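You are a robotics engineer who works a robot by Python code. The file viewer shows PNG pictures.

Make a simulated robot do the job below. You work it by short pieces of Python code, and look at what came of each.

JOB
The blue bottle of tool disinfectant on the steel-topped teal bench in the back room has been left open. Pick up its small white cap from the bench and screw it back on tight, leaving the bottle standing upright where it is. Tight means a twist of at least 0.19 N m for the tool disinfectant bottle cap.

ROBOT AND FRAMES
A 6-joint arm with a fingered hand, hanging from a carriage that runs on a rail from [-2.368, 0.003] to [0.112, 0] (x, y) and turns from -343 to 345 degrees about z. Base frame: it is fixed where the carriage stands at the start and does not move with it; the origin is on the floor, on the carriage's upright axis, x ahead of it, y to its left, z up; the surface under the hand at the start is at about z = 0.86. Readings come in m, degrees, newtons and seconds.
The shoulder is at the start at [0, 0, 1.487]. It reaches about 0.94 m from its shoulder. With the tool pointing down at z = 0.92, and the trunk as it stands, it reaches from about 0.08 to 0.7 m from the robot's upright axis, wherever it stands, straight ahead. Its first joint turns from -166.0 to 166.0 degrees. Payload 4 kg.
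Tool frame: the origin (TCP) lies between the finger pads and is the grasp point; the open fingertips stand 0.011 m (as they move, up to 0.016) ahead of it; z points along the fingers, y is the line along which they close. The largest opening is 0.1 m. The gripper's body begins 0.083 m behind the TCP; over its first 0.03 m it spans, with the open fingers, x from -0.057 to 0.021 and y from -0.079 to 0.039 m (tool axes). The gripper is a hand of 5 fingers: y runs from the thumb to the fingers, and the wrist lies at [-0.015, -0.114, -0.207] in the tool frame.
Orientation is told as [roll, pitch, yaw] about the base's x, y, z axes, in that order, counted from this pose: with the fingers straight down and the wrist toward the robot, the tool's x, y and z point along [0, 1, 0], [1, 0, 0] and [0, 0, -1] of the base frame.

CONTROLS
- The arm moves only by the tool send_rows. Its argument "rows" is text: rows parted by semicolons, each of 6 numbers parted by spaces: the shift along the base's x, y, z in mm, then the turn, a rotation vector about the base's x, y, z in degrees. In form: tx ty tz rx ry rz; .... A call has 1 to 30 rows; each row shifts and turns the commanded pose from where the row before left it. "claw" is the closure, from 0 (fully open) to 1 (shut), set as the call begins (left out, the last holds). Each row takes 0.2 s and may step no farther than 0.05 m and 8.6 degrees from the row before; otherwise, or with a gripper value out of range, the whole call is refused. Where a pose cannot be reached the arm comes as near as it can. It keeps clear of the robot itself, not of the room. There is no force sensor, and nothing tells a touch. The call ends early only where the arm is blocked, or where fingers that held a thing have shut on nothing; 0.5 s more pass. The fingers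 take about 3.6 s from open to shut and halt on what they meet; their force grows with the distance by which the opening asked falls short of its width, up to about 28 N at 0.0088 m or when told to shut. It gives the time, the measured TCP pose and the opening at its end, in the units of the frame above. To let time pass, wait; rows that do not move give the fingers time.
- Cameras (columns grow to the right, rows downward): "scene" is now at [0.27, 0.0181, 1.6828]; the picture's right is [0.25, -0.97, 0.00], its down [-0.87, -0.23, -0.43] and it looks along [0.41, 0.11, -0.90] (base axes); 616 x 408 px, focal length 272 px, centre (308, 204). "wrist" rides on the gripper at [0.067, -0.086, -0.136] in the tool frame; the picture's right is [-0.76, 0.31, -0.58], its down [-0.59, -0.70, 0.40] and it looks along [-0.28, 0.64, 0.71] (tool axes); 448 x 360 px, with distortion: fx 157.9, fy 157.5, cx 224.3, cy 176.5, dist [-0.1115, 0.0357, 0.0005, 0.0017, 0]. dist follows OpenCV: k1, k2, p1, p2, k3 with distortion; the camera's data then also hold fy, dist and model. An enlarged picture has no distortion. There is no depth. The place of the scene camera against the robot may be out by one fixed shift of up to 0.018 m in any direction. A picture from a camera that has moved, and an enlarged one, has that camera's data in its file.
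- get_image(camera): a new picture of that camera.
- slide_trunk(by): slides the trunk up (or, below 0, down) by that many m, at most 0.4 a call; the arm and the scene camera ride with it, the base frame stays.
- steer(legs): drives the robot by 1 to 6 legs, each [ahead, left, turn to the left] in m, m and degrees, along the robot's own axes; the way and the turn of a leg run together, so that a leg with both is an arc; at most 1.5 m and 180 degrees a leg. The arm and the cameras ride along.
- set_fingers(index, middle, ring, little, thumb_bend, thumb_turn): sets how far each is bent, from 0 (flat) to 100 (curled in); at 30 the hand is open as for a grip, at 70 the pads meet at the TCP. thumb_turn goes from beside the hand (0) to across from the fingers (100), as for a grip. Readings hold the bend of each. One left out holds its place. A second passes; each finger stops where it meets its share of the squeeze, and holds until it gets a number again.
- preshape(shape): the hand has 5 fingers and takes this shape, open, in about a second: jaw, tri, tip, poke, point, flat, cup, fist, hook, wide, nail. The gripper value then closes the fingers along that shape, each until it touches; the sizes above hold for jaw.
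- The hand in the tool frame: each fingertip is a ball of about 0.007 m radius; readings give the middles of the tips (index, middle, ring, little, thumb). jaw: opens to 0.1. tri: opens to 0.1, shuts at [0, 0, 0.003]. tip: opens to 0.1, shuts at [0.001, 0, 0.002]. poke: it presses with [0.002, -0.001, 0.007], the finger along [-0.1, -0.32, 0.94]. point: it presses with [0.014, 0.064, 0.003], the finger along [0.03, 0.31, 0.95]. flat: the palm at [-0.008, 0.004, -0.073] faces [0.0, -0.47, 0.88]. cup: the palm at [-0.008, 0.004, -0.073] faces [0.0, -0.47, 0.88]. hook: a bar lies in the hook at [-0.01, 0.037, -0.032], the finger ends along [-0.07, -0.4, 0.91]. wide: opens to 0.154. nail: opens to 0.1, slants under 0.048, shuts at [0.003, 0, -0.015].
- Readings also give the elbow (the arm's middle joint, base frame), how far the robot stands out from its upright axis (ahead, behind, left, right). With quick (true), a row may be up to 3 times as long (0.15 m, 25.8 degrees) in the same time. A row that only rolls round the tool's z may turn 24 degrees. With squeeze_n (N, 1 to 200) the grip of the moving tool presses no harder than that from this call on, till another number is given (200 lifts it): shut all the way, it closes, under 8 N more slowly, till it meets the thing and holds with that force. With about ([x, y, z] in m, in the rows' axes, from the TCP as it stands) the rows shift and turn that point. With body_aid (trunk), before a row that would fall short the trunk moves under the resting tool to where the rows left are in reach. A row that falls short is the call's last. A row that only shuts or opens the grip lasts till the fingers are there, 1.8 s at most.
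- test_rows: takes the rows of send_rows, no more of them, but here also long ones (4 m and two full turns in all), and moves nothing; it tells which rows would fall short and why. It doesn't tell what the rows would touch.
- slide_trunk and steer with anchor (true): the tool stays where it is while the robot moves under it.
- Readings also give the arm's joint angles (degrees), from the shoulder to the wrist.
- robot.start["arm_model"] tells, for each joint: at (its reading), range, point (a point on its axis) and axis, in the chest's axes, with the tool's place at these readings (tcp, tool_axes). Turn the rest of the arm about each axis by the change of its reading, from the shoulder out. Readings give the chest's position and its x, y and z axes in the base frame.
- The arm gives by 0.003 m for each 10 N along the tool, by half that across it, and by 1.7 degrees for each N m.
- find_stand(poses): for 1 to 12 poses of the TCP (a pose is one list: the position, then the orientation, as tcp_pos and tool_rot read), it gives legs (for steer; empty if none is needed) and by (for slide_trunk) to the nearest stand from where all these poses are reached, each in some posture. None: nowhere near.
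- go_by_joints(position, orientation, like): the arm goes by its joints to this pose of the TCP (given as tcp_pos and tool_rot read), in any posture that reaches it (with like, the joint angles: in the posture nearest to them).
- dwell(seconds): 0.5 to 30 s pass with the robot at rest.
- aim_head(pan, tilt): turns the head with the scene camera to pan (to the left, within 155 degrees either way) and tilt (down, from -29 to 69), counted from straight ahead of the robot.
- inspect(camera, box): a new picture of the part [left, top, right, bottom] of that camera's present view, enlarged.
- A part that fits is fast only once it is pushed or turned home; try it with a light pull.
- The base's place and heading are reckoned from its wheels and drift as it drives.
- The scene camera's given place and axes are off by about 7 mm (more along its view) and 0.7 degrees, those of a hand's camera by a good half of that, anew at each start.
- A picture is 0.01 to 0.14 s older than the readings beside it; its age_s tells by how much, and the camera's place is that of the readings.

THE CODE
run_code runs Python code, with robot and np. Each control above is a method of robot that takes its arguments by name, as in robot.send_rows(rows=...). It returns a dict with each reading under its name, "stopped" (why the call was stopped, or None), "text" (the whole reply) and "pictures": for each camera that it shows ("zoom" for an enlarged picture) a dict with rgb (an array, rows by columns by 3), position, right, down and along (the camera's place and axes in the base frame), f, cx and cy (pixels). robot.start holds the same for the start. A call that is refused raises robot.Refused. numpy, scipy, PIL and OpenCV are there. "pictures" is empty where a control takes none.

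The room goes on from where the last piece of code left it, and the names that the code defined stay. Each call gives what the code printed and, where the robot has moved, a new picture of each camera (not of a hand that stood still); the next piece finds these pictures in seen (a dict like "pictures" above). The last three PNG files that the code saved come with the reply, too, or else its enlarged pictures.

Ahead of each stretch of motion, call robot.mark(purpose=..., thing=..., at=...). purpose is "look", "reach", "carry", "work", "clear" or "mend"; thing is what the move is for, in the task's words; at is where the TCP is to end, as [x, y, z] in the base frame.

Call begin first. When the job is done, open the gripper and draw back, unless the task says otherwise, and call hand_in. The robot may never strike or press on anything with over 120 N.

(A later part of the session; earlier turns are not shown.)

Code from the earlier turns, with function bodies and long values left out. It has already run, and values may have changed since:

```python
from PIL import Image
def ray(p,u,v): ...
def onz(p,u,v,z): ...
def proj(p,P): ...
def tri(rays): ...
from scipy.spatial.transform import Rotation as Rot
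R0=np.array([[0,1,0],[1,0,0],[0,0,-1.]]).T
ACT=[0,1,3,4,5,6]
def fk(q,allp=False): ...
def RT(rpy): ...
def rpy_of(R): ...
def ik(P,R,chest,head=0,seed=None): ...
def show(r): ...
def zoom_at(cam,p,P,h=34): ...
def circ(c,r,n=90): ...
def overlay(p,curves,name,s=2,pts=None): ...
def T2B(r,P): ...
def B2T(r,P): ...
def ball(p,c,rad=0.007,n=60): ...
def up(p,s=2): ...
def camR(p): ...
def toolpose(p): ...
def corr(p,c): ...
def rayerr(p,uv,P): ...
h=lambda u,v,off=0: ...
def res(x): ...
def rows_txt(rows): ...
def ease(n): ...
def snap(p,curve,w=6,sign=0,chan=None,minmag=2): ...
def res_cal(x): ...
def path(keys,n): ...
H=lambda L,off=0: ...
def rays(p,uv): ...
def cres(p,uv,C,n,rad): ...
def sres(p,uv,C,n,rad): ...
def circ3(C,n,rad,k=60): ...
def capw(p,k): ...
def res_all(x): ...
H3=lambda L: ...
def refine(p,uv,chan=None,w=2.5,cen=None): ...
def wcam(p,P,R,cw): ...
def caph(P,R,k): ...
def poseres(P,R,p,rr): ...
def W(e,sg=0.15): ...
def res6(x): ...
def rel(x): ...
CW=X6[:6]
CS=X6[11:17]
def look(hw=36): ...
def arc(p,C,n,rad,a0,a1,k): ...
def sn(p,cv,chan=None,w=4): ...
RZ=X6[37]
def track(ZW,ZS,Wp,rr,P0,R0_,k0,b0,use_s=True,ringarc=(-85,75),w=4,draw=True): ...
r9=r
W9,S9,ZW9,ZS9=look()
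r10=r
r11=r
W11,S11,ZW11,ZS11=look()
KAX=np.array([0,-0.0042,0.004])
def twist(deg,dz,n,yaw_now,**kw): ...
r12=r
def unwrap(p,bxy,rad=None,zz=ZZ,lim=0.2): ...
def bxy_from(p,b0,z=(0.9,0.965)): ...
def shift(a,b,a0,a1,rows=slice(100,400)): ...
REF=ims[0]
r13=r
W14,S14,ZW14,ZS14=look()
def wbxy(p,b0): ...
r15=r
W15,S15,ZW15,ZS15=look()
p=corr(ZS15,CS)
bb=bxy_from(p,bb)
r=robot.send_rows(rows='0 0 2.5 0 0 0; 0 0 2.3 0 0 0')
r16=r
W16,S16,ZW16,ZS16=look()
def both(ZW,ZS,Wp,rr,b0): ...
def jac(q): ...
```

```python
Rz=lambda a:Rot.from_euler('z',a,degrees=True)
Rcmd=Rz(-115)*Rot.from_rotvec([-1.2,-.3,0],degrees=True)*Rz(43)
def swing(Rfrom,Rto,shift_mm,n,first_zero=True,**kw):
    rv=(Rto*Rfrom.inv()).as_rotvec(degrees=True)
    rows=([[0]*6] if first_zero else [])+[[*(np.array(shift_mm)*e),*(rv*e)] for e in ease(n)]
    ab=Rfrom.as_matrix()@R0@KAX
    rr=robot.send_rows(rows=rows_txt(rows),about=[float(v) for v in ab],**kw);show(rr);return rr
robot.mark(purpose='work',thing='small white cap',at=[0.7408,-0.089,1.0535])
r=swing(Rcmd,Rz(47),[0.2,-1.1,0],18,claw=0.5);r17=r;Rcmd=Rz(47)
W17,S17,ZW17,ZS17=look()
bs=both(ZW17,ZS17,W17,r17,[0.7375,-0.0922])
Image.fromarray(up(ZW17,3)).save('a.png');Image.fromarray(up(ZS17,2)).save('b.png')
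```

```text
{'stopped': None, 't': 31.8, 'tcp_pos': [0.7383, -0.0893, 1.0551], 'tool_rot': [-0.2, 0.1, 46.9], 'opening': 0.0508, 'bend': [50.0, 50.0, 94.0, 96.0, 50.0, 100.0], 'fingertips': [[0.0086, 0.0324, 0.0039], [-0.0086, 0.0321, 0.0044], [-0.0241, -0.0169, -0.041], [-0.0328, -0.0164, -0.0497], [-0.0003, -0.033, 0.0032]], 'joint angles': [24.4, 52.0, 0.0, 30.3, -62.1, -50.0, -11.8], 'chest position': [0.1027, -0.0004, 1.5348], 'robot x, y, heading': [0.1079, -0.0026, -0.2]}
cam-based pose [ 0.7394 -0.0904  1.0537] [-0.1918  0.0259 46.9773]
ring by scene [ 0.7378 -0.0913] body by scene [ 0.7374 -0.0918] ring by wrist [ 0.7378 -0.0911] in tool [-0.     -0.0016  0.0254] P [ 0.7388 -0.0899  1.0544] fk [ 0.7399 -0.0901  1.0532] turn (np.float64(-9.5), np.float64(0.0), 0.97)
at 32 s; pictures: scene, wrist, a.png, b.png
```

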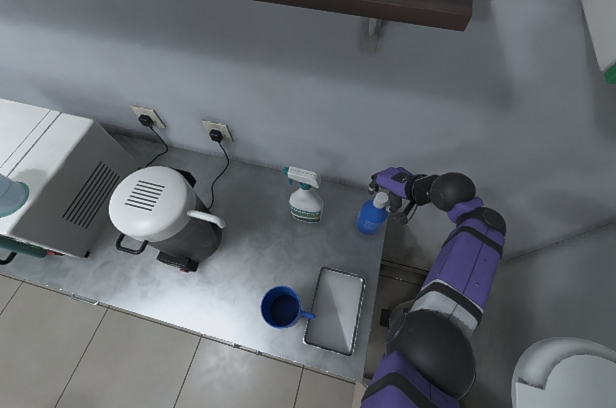

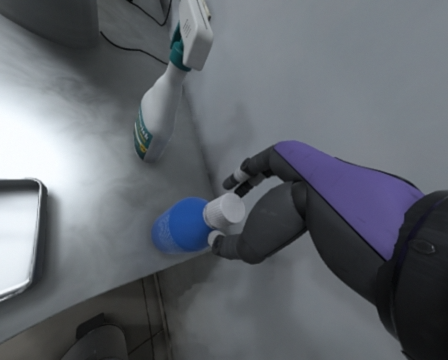

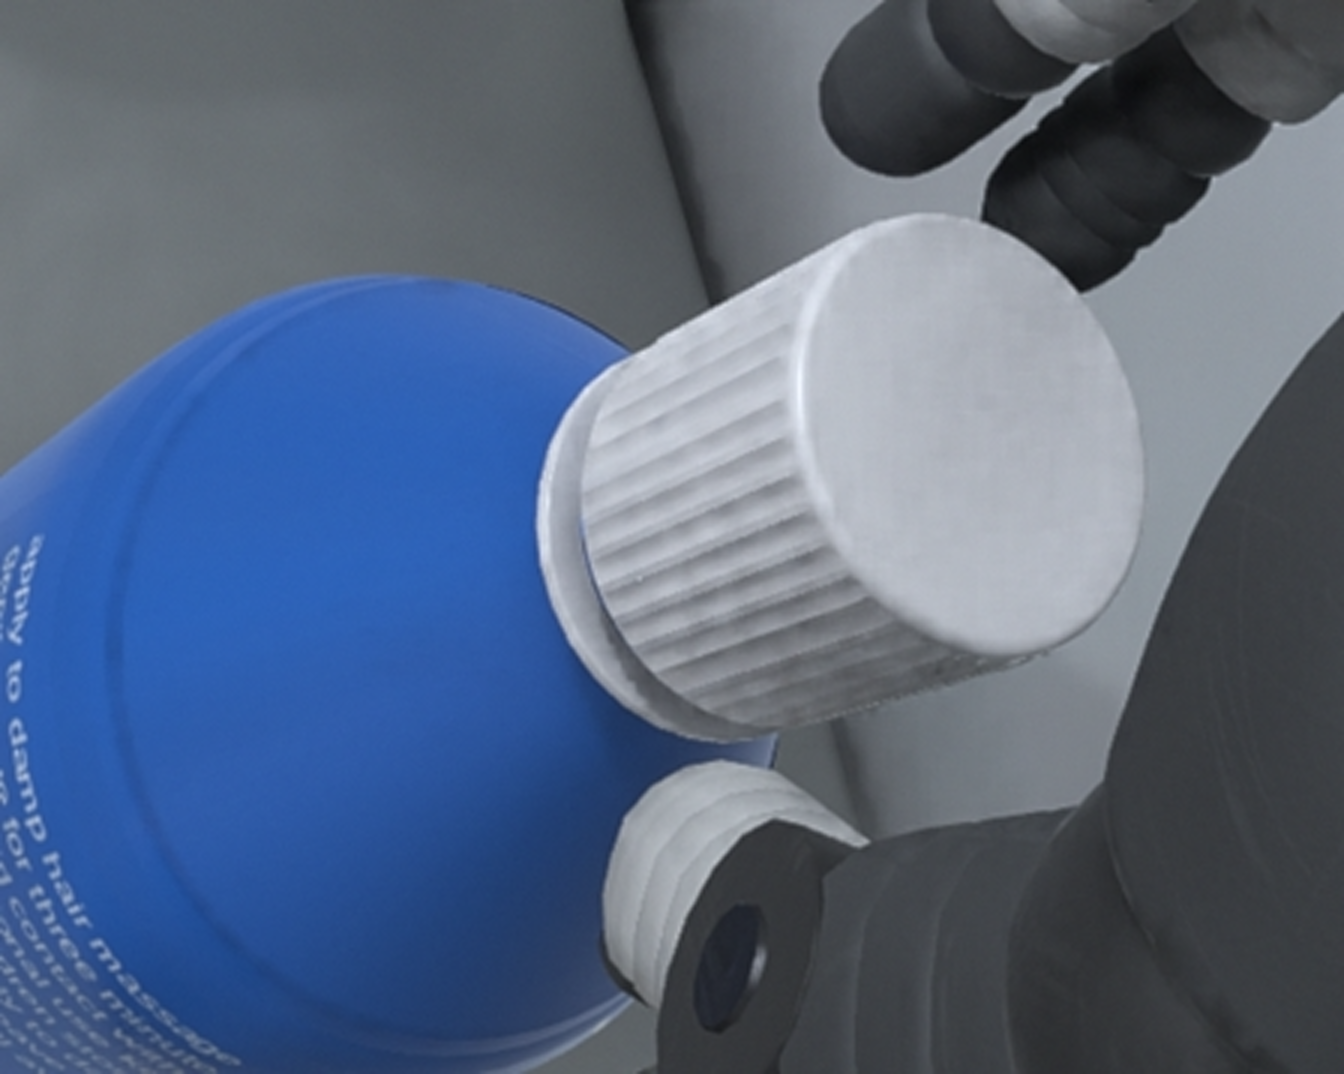

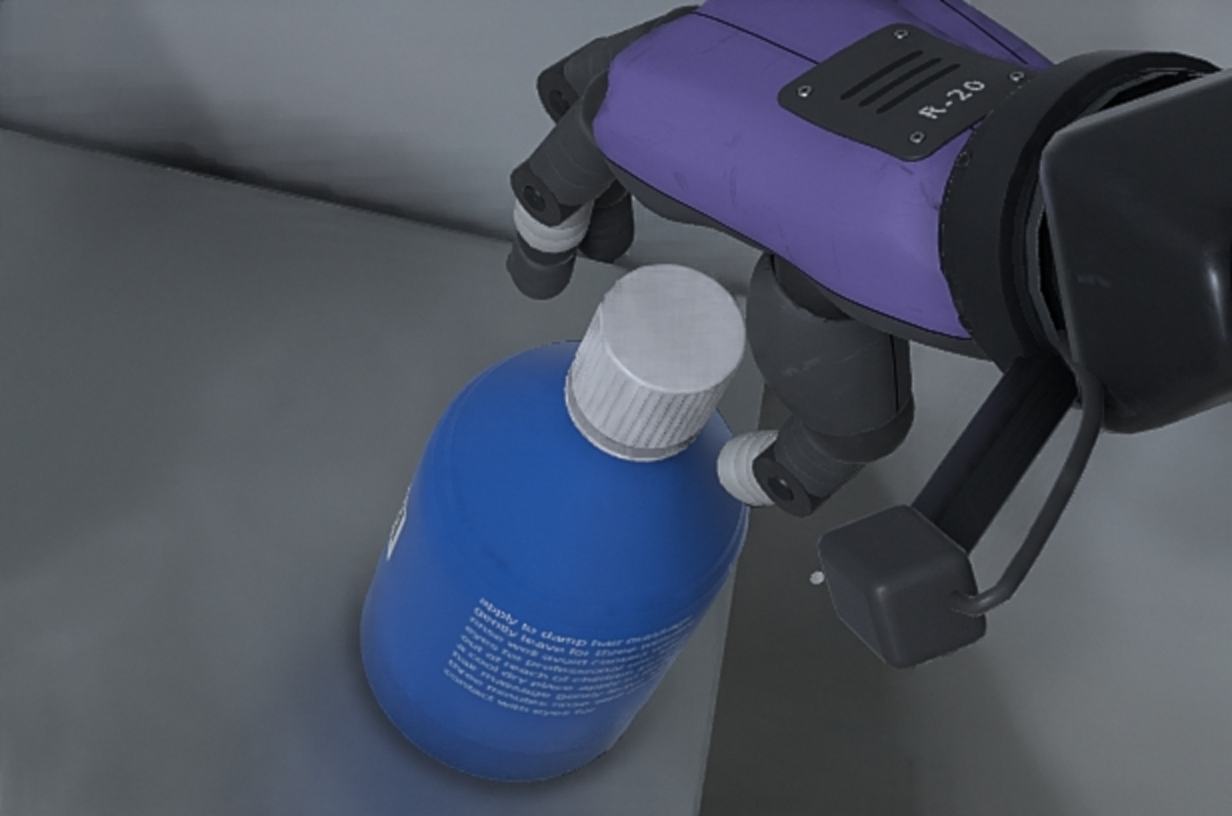

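```python
r=robot.send_rows(rows='1.5 1.1 -0.3 0 0 0; 0 0 0 0 0 0; 0 0 0 0 0 0; 0 0 0 0 0 0; 0 0 0 0 0 0; 0 0 0 0 0 0',claw=1.0);show(r);r18=r
W18,S18,ZW18,ZS18=look()
bs=both(ZW18,ZS18,W18,r18,bs)
Image.fromarray(up(ZW18,3)).save('a.png');Image.fromarray(up(ZS18,2)).save('b.png')
```

```text
{'stopped': None, 't': 33.4, 'tcp_pos': [0.7394, -0.0891, 1.0536], 'tool_rot': [-0.1, 0.1, 46.9], 'opening': 0.0198, 'bend': [62.0, 63.0, 96.0, 99.0, 58.0, 100.0], 'fingertips': [[0.0092, 0.0163, 0.0039], [-0.0098, 0.0162, 0.0026], [-0.0252, -0.0175, -0.0445], [-0.032, -0.0174, -0.0539], [0.0001, -0.0225, 0.0027]], 'joint angles': [24.3, 52.1, 0.0, 29.9, -61.6, -49.9, -12.1], 'chest position': [0.1027, -0.0004, 1.5348], 'robot x, y, heading': [0.1079, -0.0026, -0.2]}
cam-based pose [ 0.7404 -0.0886  1.0534] [-0.1142  0.0867 46.8465]
ring by scene [ 0.7375 -0.092 ] body by scene [ 0.7372 -0.0925] ring by wrist [ 0.7377 -0.0921] in tool [-0.0006 -0.0038  0.0245] P [ 0.7399 -0.0889  1.0535] fk [ 0.7405 -0.0898  1.0521] turn (np.float64(-11.25), np.float64(0.0), 0.97)
at 33 s; pictures: scene, wrist, a.png, b.png
```

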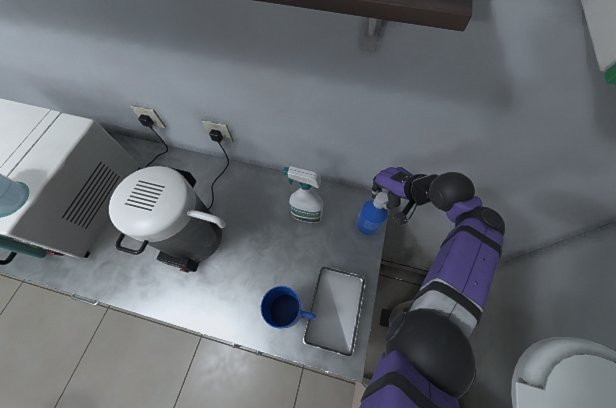

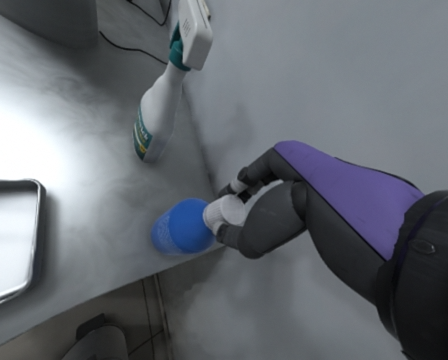

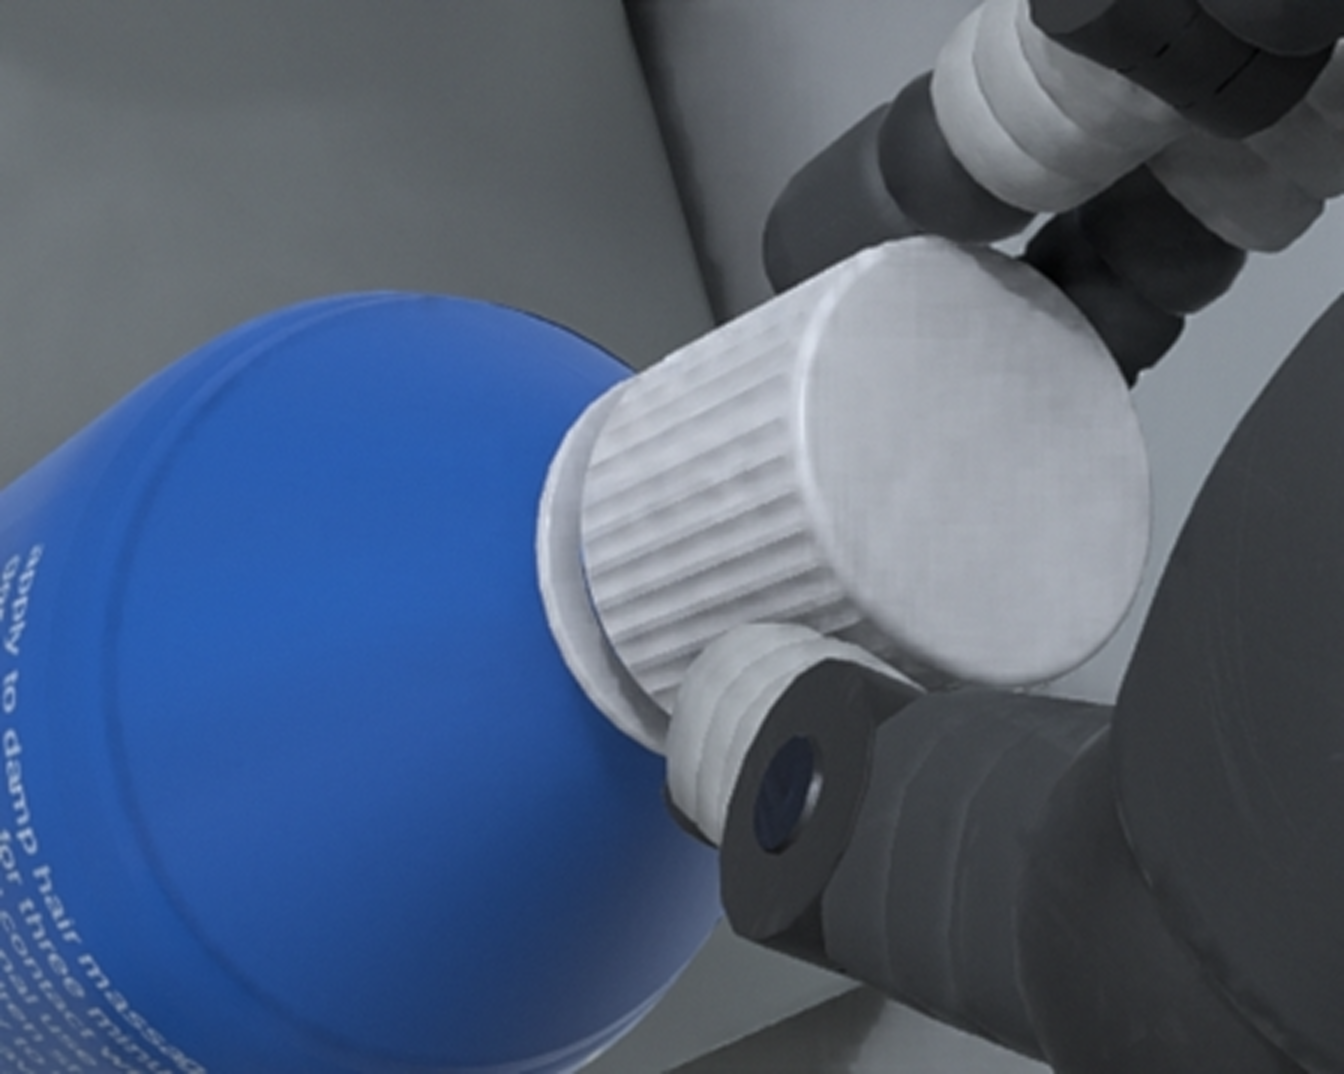

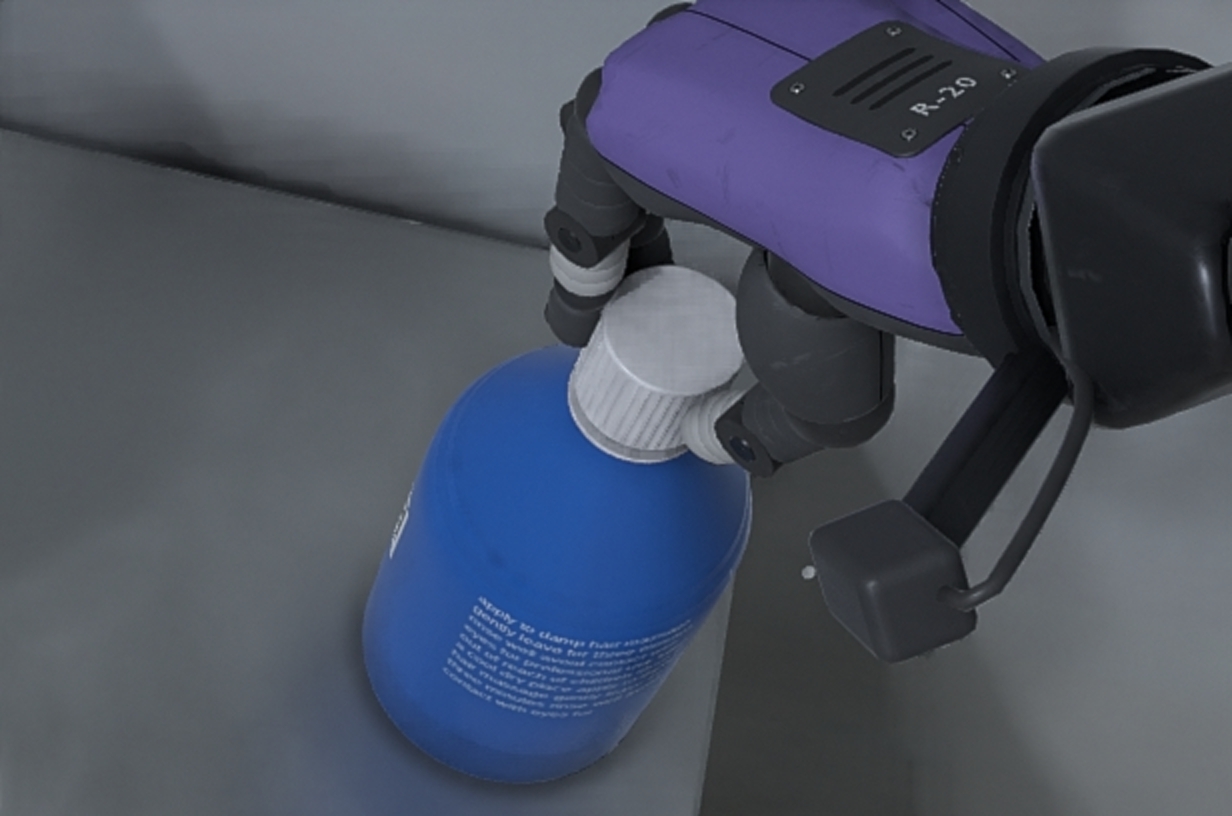

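```python
def ptwist(press,deg,dz,n,yaw_now,lat=(0,0),**kw):
    ab=Rz(yaw_now).as_matrix()@R0@KAX
    rows=([[0,0,-press/2,0,0,0]]*2 if press else [])+[[lat[0]*e,lat[1]*e,dz*e,0,0,deg*e] for e in ease(n)]
    rr=robot.send_rows(rows=rows_txt(rows),about=[float(v) for v in ab],**kw);show(rr);return rr
KAX=np.array([-0.0003,-0.004,0.004])
r=ptwist(5,-32,-0.4,8,47);r19=r
W19,S19,ZW19,ZS19=look()
p=corr(ZS19,CS);bb=bxy_from(p,bs);print(bb,shift(REF,unwrap(p,bb),150,205))
Image.fromarray(up(ZW19,3)).save('a.png');Image.fromarray(up(ZS19,2)).save('b.png')
```

```text
{'stopped': None, 't': 36.0, 'tcp_pos': [0.7436, -0.0904, 1.0516], 'tool_rot': [-0.2, 0.0, 14.9], 'opening': 0.019, 'bend': [63.0, 63.0, 100.0, 100.0, 57.0, 100.0], 'fingertips': [[0.0098, 0.0159, 0.004], [-0.0069, 0.0154, 0.0025], [-0.0228, -0.0191, -0.0556], [-0.0314, -0.0169, -0.063], [0.0005, -0.022, 0.0017]], 'joint angles': [19.5, 33.9, 0.0, 64.8, -42.1, -59.7, 9.2], 'chest position': [0.1032, -0.0004, 1.5348], 'robot x, y, heading': [0.1079, -0.0026, -0.2]}
cam-based pose [ 0.744  -0.0896  1.0513] [-0.2396 -0.3362 14.8036]
[ 0.7401 -0.0926] (np.float64(-18.25), np.float64(0.25), 0.96)
at 36 s; pictures: scene, wrist, a.png, b.png
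```

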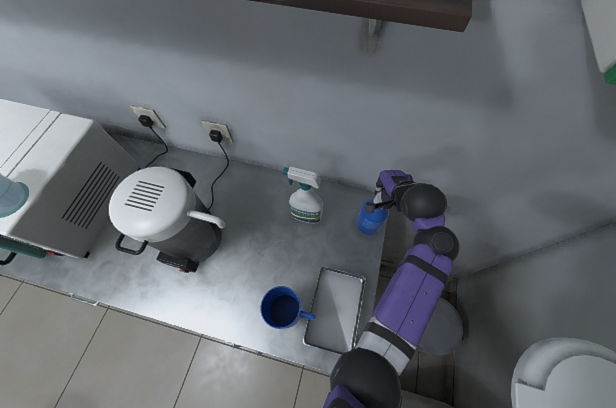

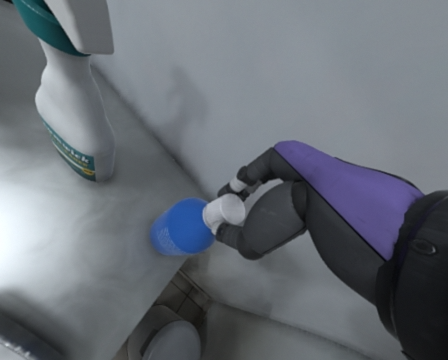

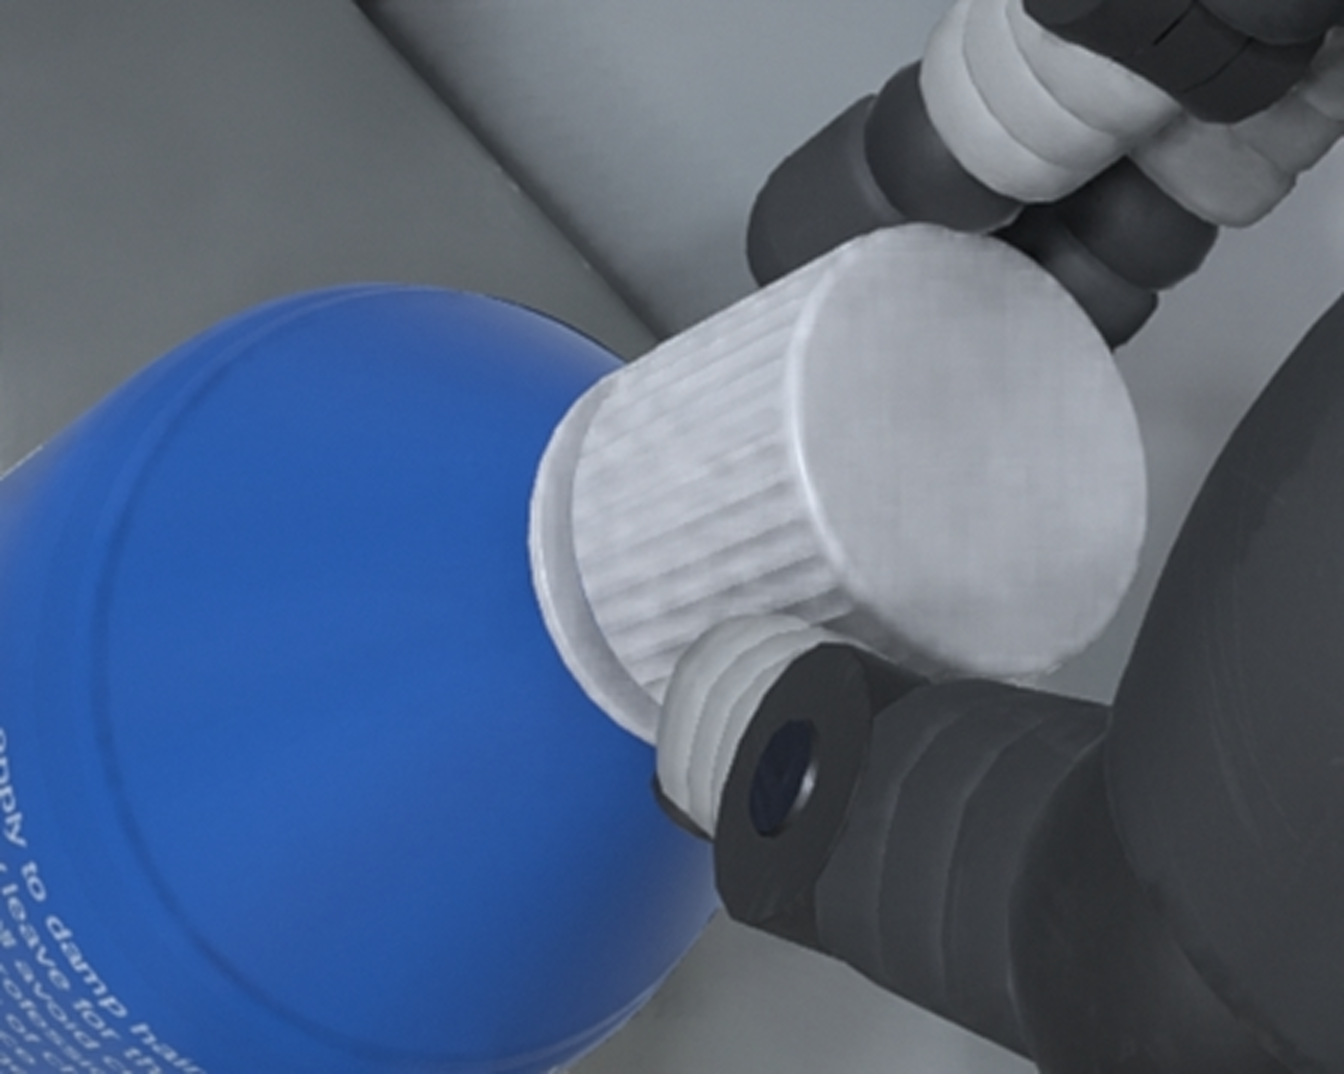

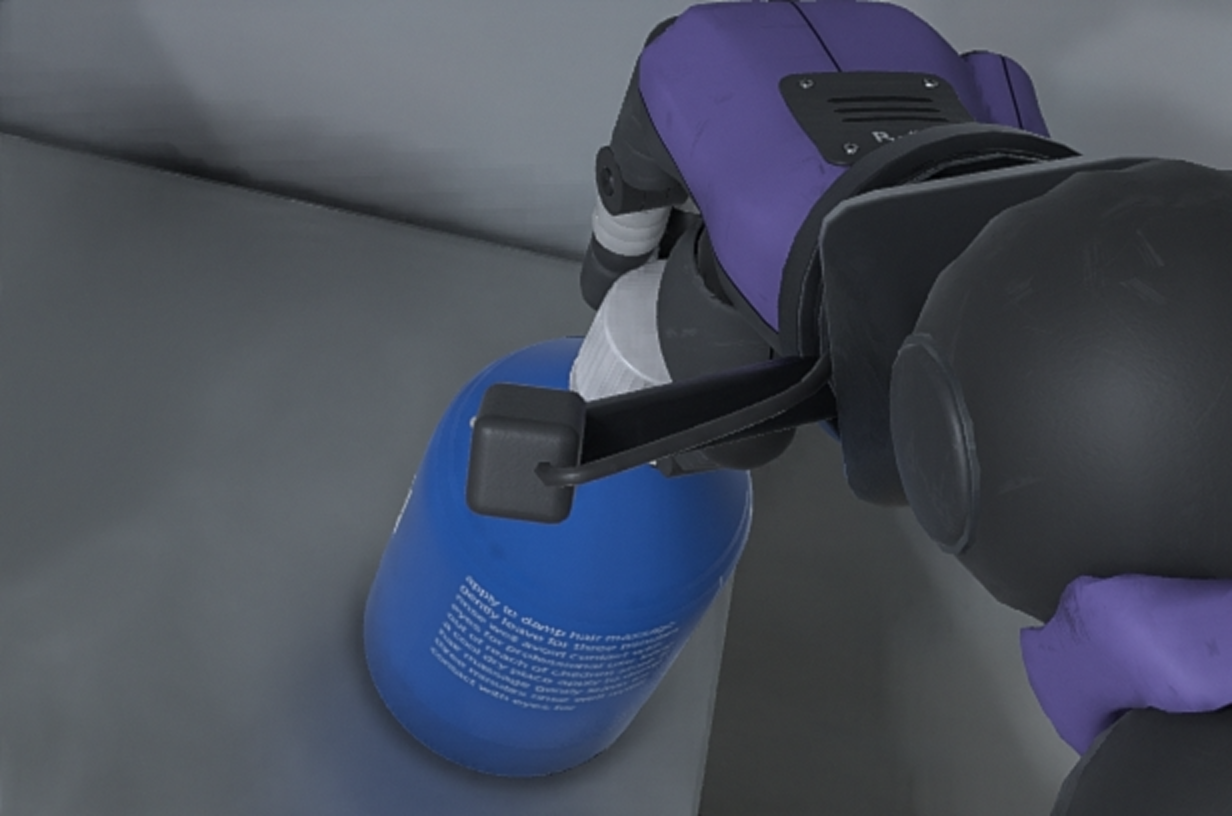

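```python
r=ptwist(0,-55,-0.6,12,15);r20=r
W20,S20,ZW20,ZS20=look()
ZL20=robot.inspect(camera='wrist',box=[140,190,224,258])['pictures']['zoom']
print('fk',fk(np.array(r['joint angles']))[0]+r['chest position'])
p=corr(ZS20,CS);print(shift(REF,unwrap(p,bb),190,228,slice(26,260)))
Image.fromarray(up(ZW20,3)).save('a.png');Image.fromarray(up(ZS20,2)).save('b.png')
```

```text
{'stopped': None, 't': 38.8, 'tcp_pos': [0.7429, -0.094, 1.0508], 'tool_rot': [0.2, 0.1, -40.2], 'opening': 0.018, 'bend': [62.0, 63.0, 100.0, 100.0, 57.0, 99.0], 'fingertips': [[0.0098, 0.0159, 0.004], [-0.0069, 0.0154, 0.0025], [-0.0228, -0.0191, -0.0556], [-0.0316, -0.0175, -0.0631], [0.0029, -0.0231, 0.0033]], 'joint angles': [-3.2, 34.4, 0.0, 64.0, 52.5, -58.7, -11.0], 'chest position': [0.1031, -0.0005, 1.5348], 'robot x, y, heading': [0.1079, -0.0026, -0.2]}
cam-based pose [ 0.7427 -0.0942  1.052 ] [  0.1734  -0.0577 -40.1953]
fk [ 0.743  -0.0943  1.0491]
(np.float64(-21.5), np.float64(1.0), 0.82)
at 39 s; pictures: scene, wrist, a.png, b.png
```

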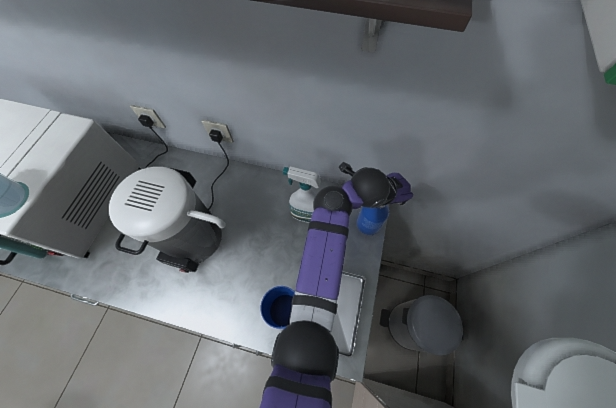

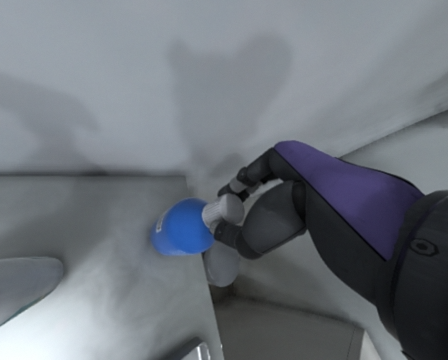

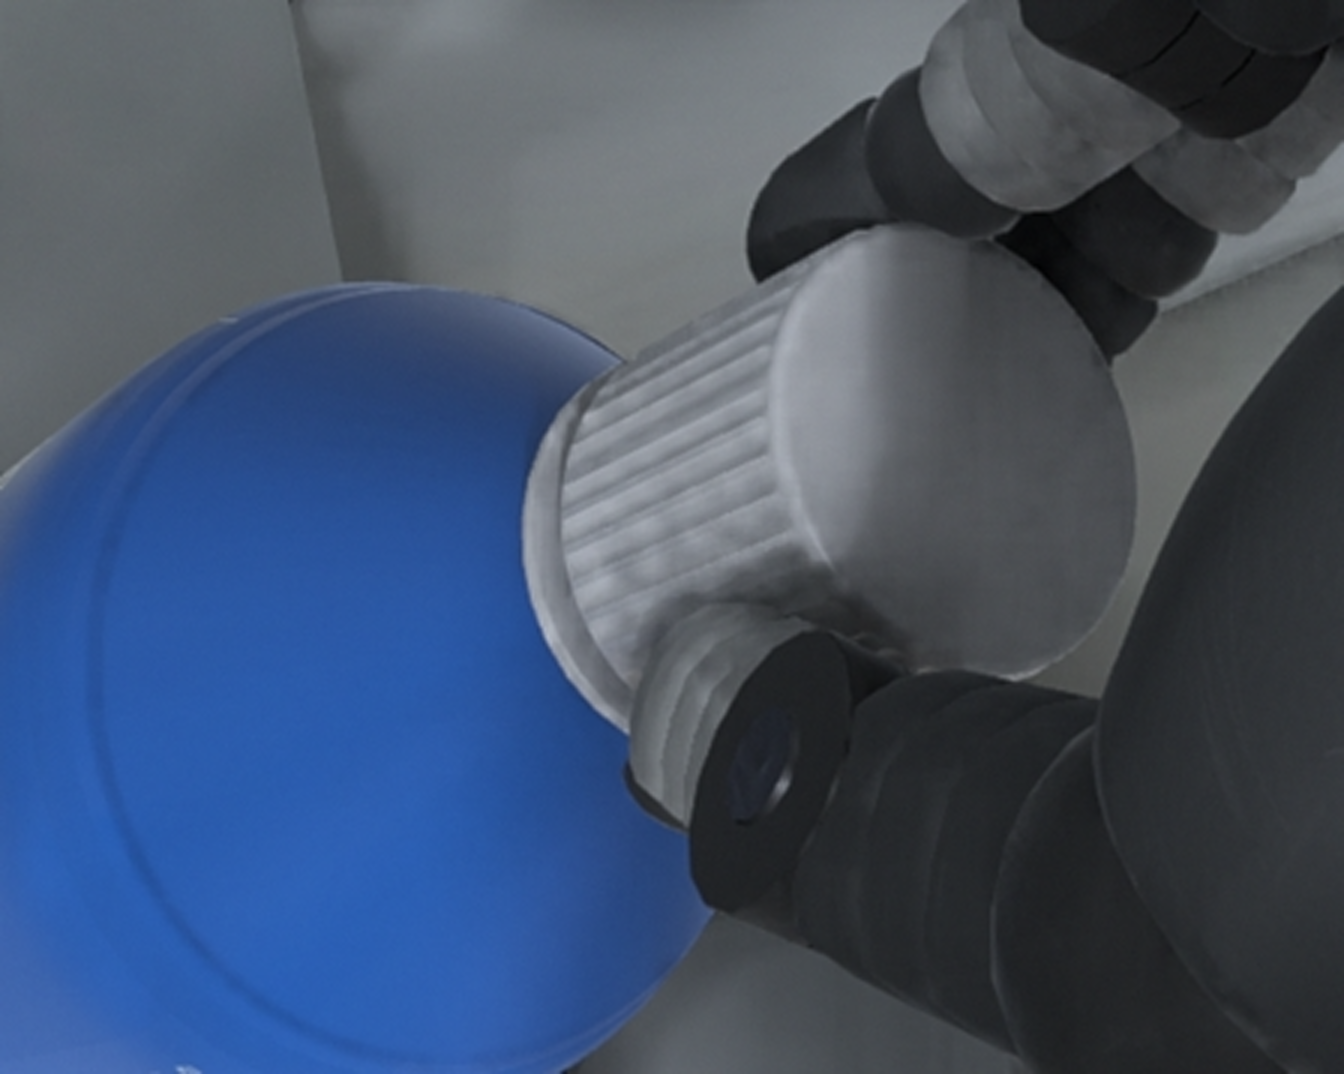

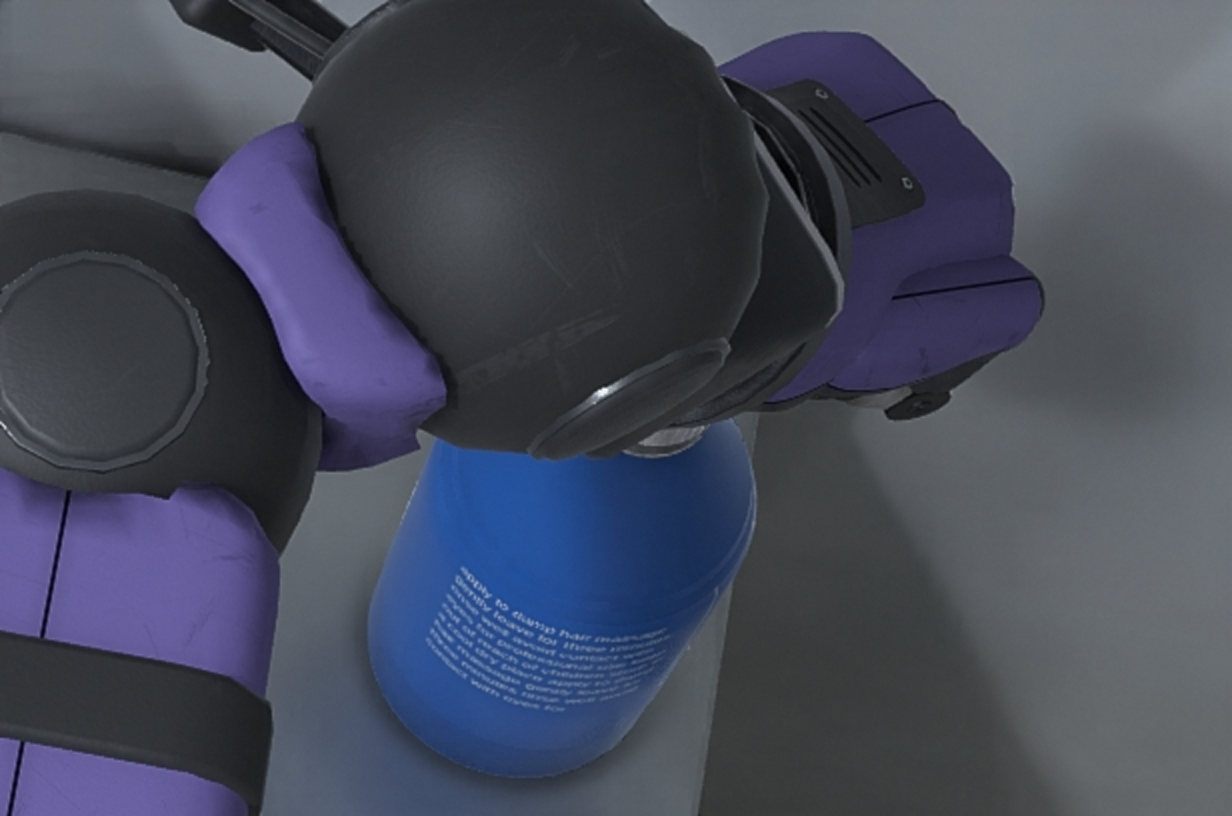

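```python
p=corr(ZS20,CS);bb=bxy_from(p,bb);print(bb,shift(REF,unwrap(p,bb),160,215))
r=ptwist(0,-30,-0.2,7,-40,lat=(-0.6,0));r21=r
W21,S21,ZW21,ZS21=look()
bs=both(ZW21,ZS21,W21,r21,bb+[.0005,.0005])
Image.fromarray(up(ZW21,3)).save('a.png');Image.fromarray(up(ZS21,2)).save('b.png')
```

```text
[ 0.7399 -0.0937] (np.float64(-23.25), np.float64(0.25), 0.96)
{'stopped': None, 't': 40.8, 'tcp_pos': [0.7405, -0.0958, 1.0513], 'tool_rot': [0.1, 0.0, -70.0], 'opening': 0.0191, 'bend': [62.0, 63.0, 100.0, 100.0, 57.0, 100.0], 'fingertips': [[0.0087, 0.0164, 0.0033], [-0.0084, 0.0156, 0.0022], [-0.0228, -0.0191, -0.0556], [-0.0316, -0.0175, -0.0631], [0.0017, -0.0229, 0.0034]], 'joint angles': [-7.8, 50.4, 0.0, 32.7, 69.2, -51.1, 11.0], 'chest position': [0.1033, -0.0005, 1.5348], 'robot x, y, heading': [0.1079, -0.0026, -0.2]}
cam-based pose [ 0.7406 -0.096   1.0508] [  0.1338  -0.0287 -70.103 ]
ring by scene [ 0.7392 -0.0947] body by scene [ 0.7391 -0.0952] ring by wrist [ 0.7398 -0.0913] in tool [ 0.0008 -0.0046  0.022 ] P [ 0.7406 -0.0959  1.051 ] fk [ 0.7421 -0.096   1.0495] turn (np.float64(-27.0), np.float64(0.25), 0.96)
at 41 s; pictures: scene, wrist, a.png, b.png
```

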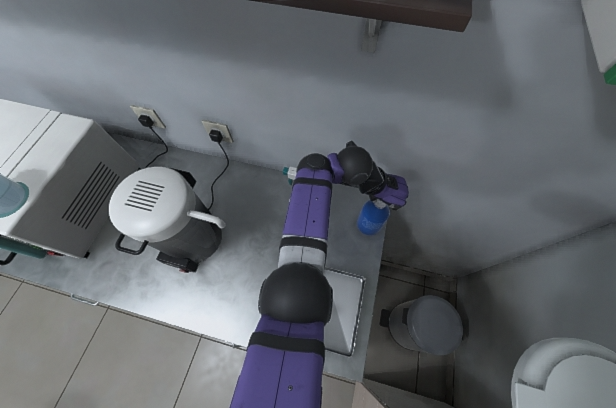

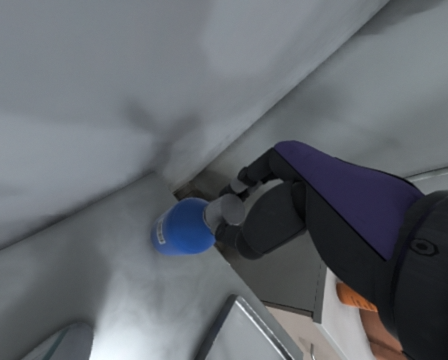

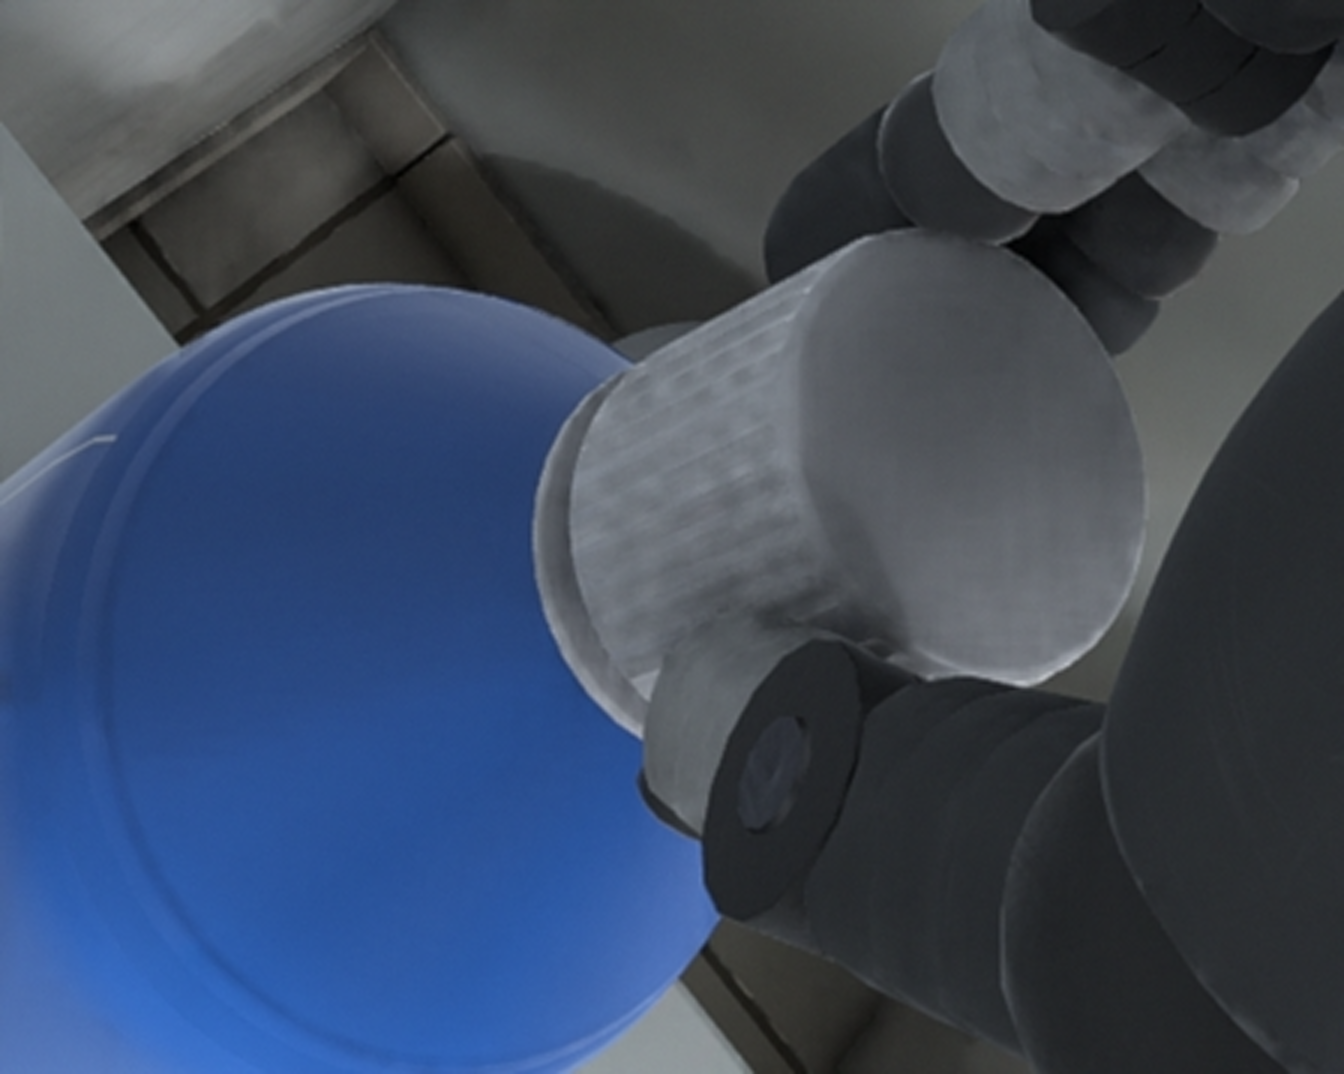

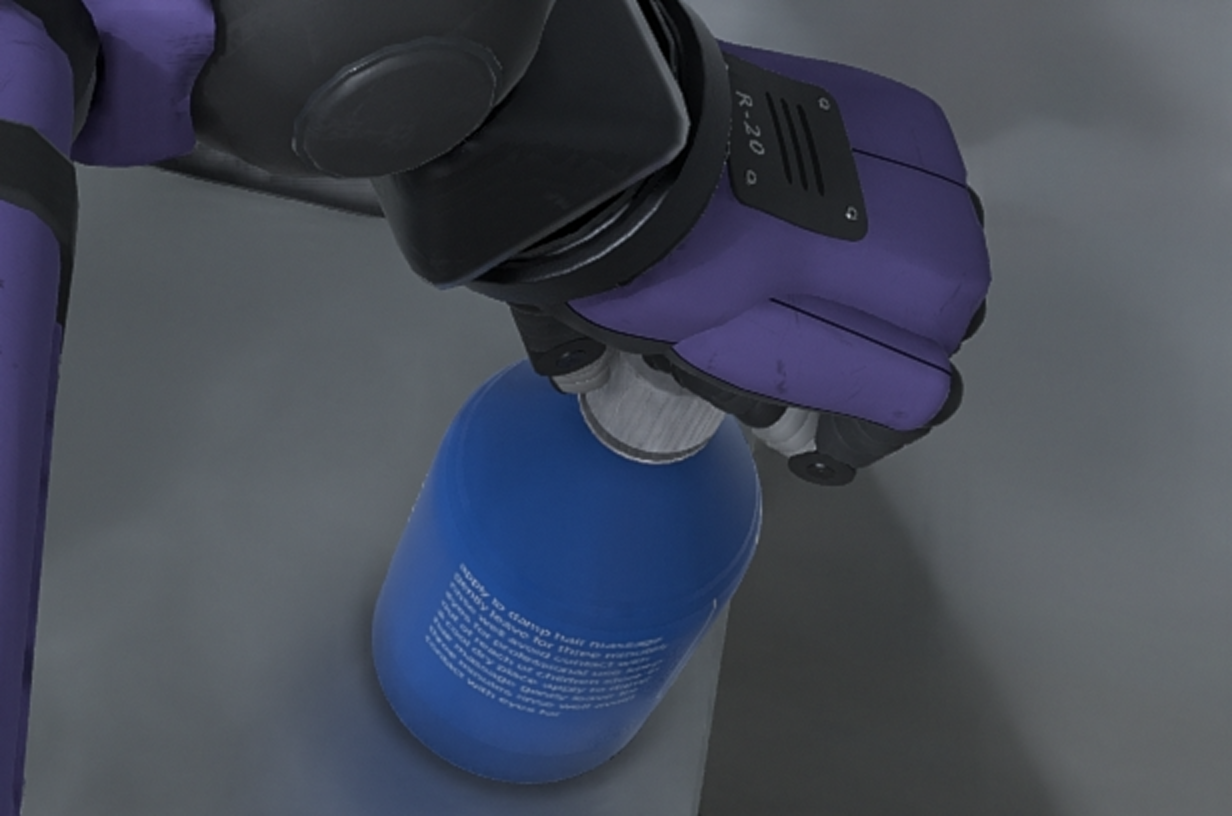

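```python
ab=Rz(-70).as_matrix()@R0@KAX
rows=[[1.0,0.2,2.0,0,0,0],[0.8,0.1,1.7,0,0,0],[0,0,0.5,0,0,0],[0,0,0.5,0,0,0]]+[[0.5*e,-3.0*e,0.5*e,0,0,117*e] for e in ease(18)]
r=robot.send_rows(rows=rows_txt(rows),about=[float(v) for v in ab],claw=0.52);show(r);r22=r
KAX=np.array([0.0003,-0.0022,0.004])
W22,S22,ZW22,ZS22=look()
bs=both(ZW22,ZS22,W22,r22,bs)
Image.fromarray(up(ZW22,3)).save('a.png');Image.fromarray(up(ZS22,2)).save('b.png')
```

```text
{'stopped': None, 't': 45.7, 'tcp_pos': [0.7436, -0.0903, 1.0503], 'tool_rot': [-0.3, -0.1, 46.8], 'opening': 0.0508, 'bend': [51.0, 51.0, 94.0, 96.0, 50.0, 100.0], 'fingertips': [[0.0091, 0.031, 0.0048], [-0.0074, 0.0313, 0.003], [-0.0241, -0.0171, -0.0411], [-0.0328, -0.0165, -0.0492], [0.0004, -0.0333, 0.0033]], 'joint angles': [24.4, 52.7, 0.0, 28.2, -60.4, -49.1, -13.8], 'chest position': [0.1027, -0.0004, 1.5348], 'robot x, y, heading': [0.1078, -0.0026, -0.2]}
cam-based pose [ 0.7428 -0.0912  1.0513] [-0.3027 -0.0849 46.7189]
ring by scene [ 0.7393 -0.0947] body by scene [ 0.7389 -0.0952] ring by wrist [ 0.7396 -0.0942] in tool [ 0.0004 -0.005   0.0218] P [ 0.7432 -0.0907  1.0508] fk [ 0.7428 -0.0922  1.0503] turn (np.float64(-27.0), np.float64(0.25), 0.96)
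at 46 s; pictures: scene, wrist, a.png, b.png
```

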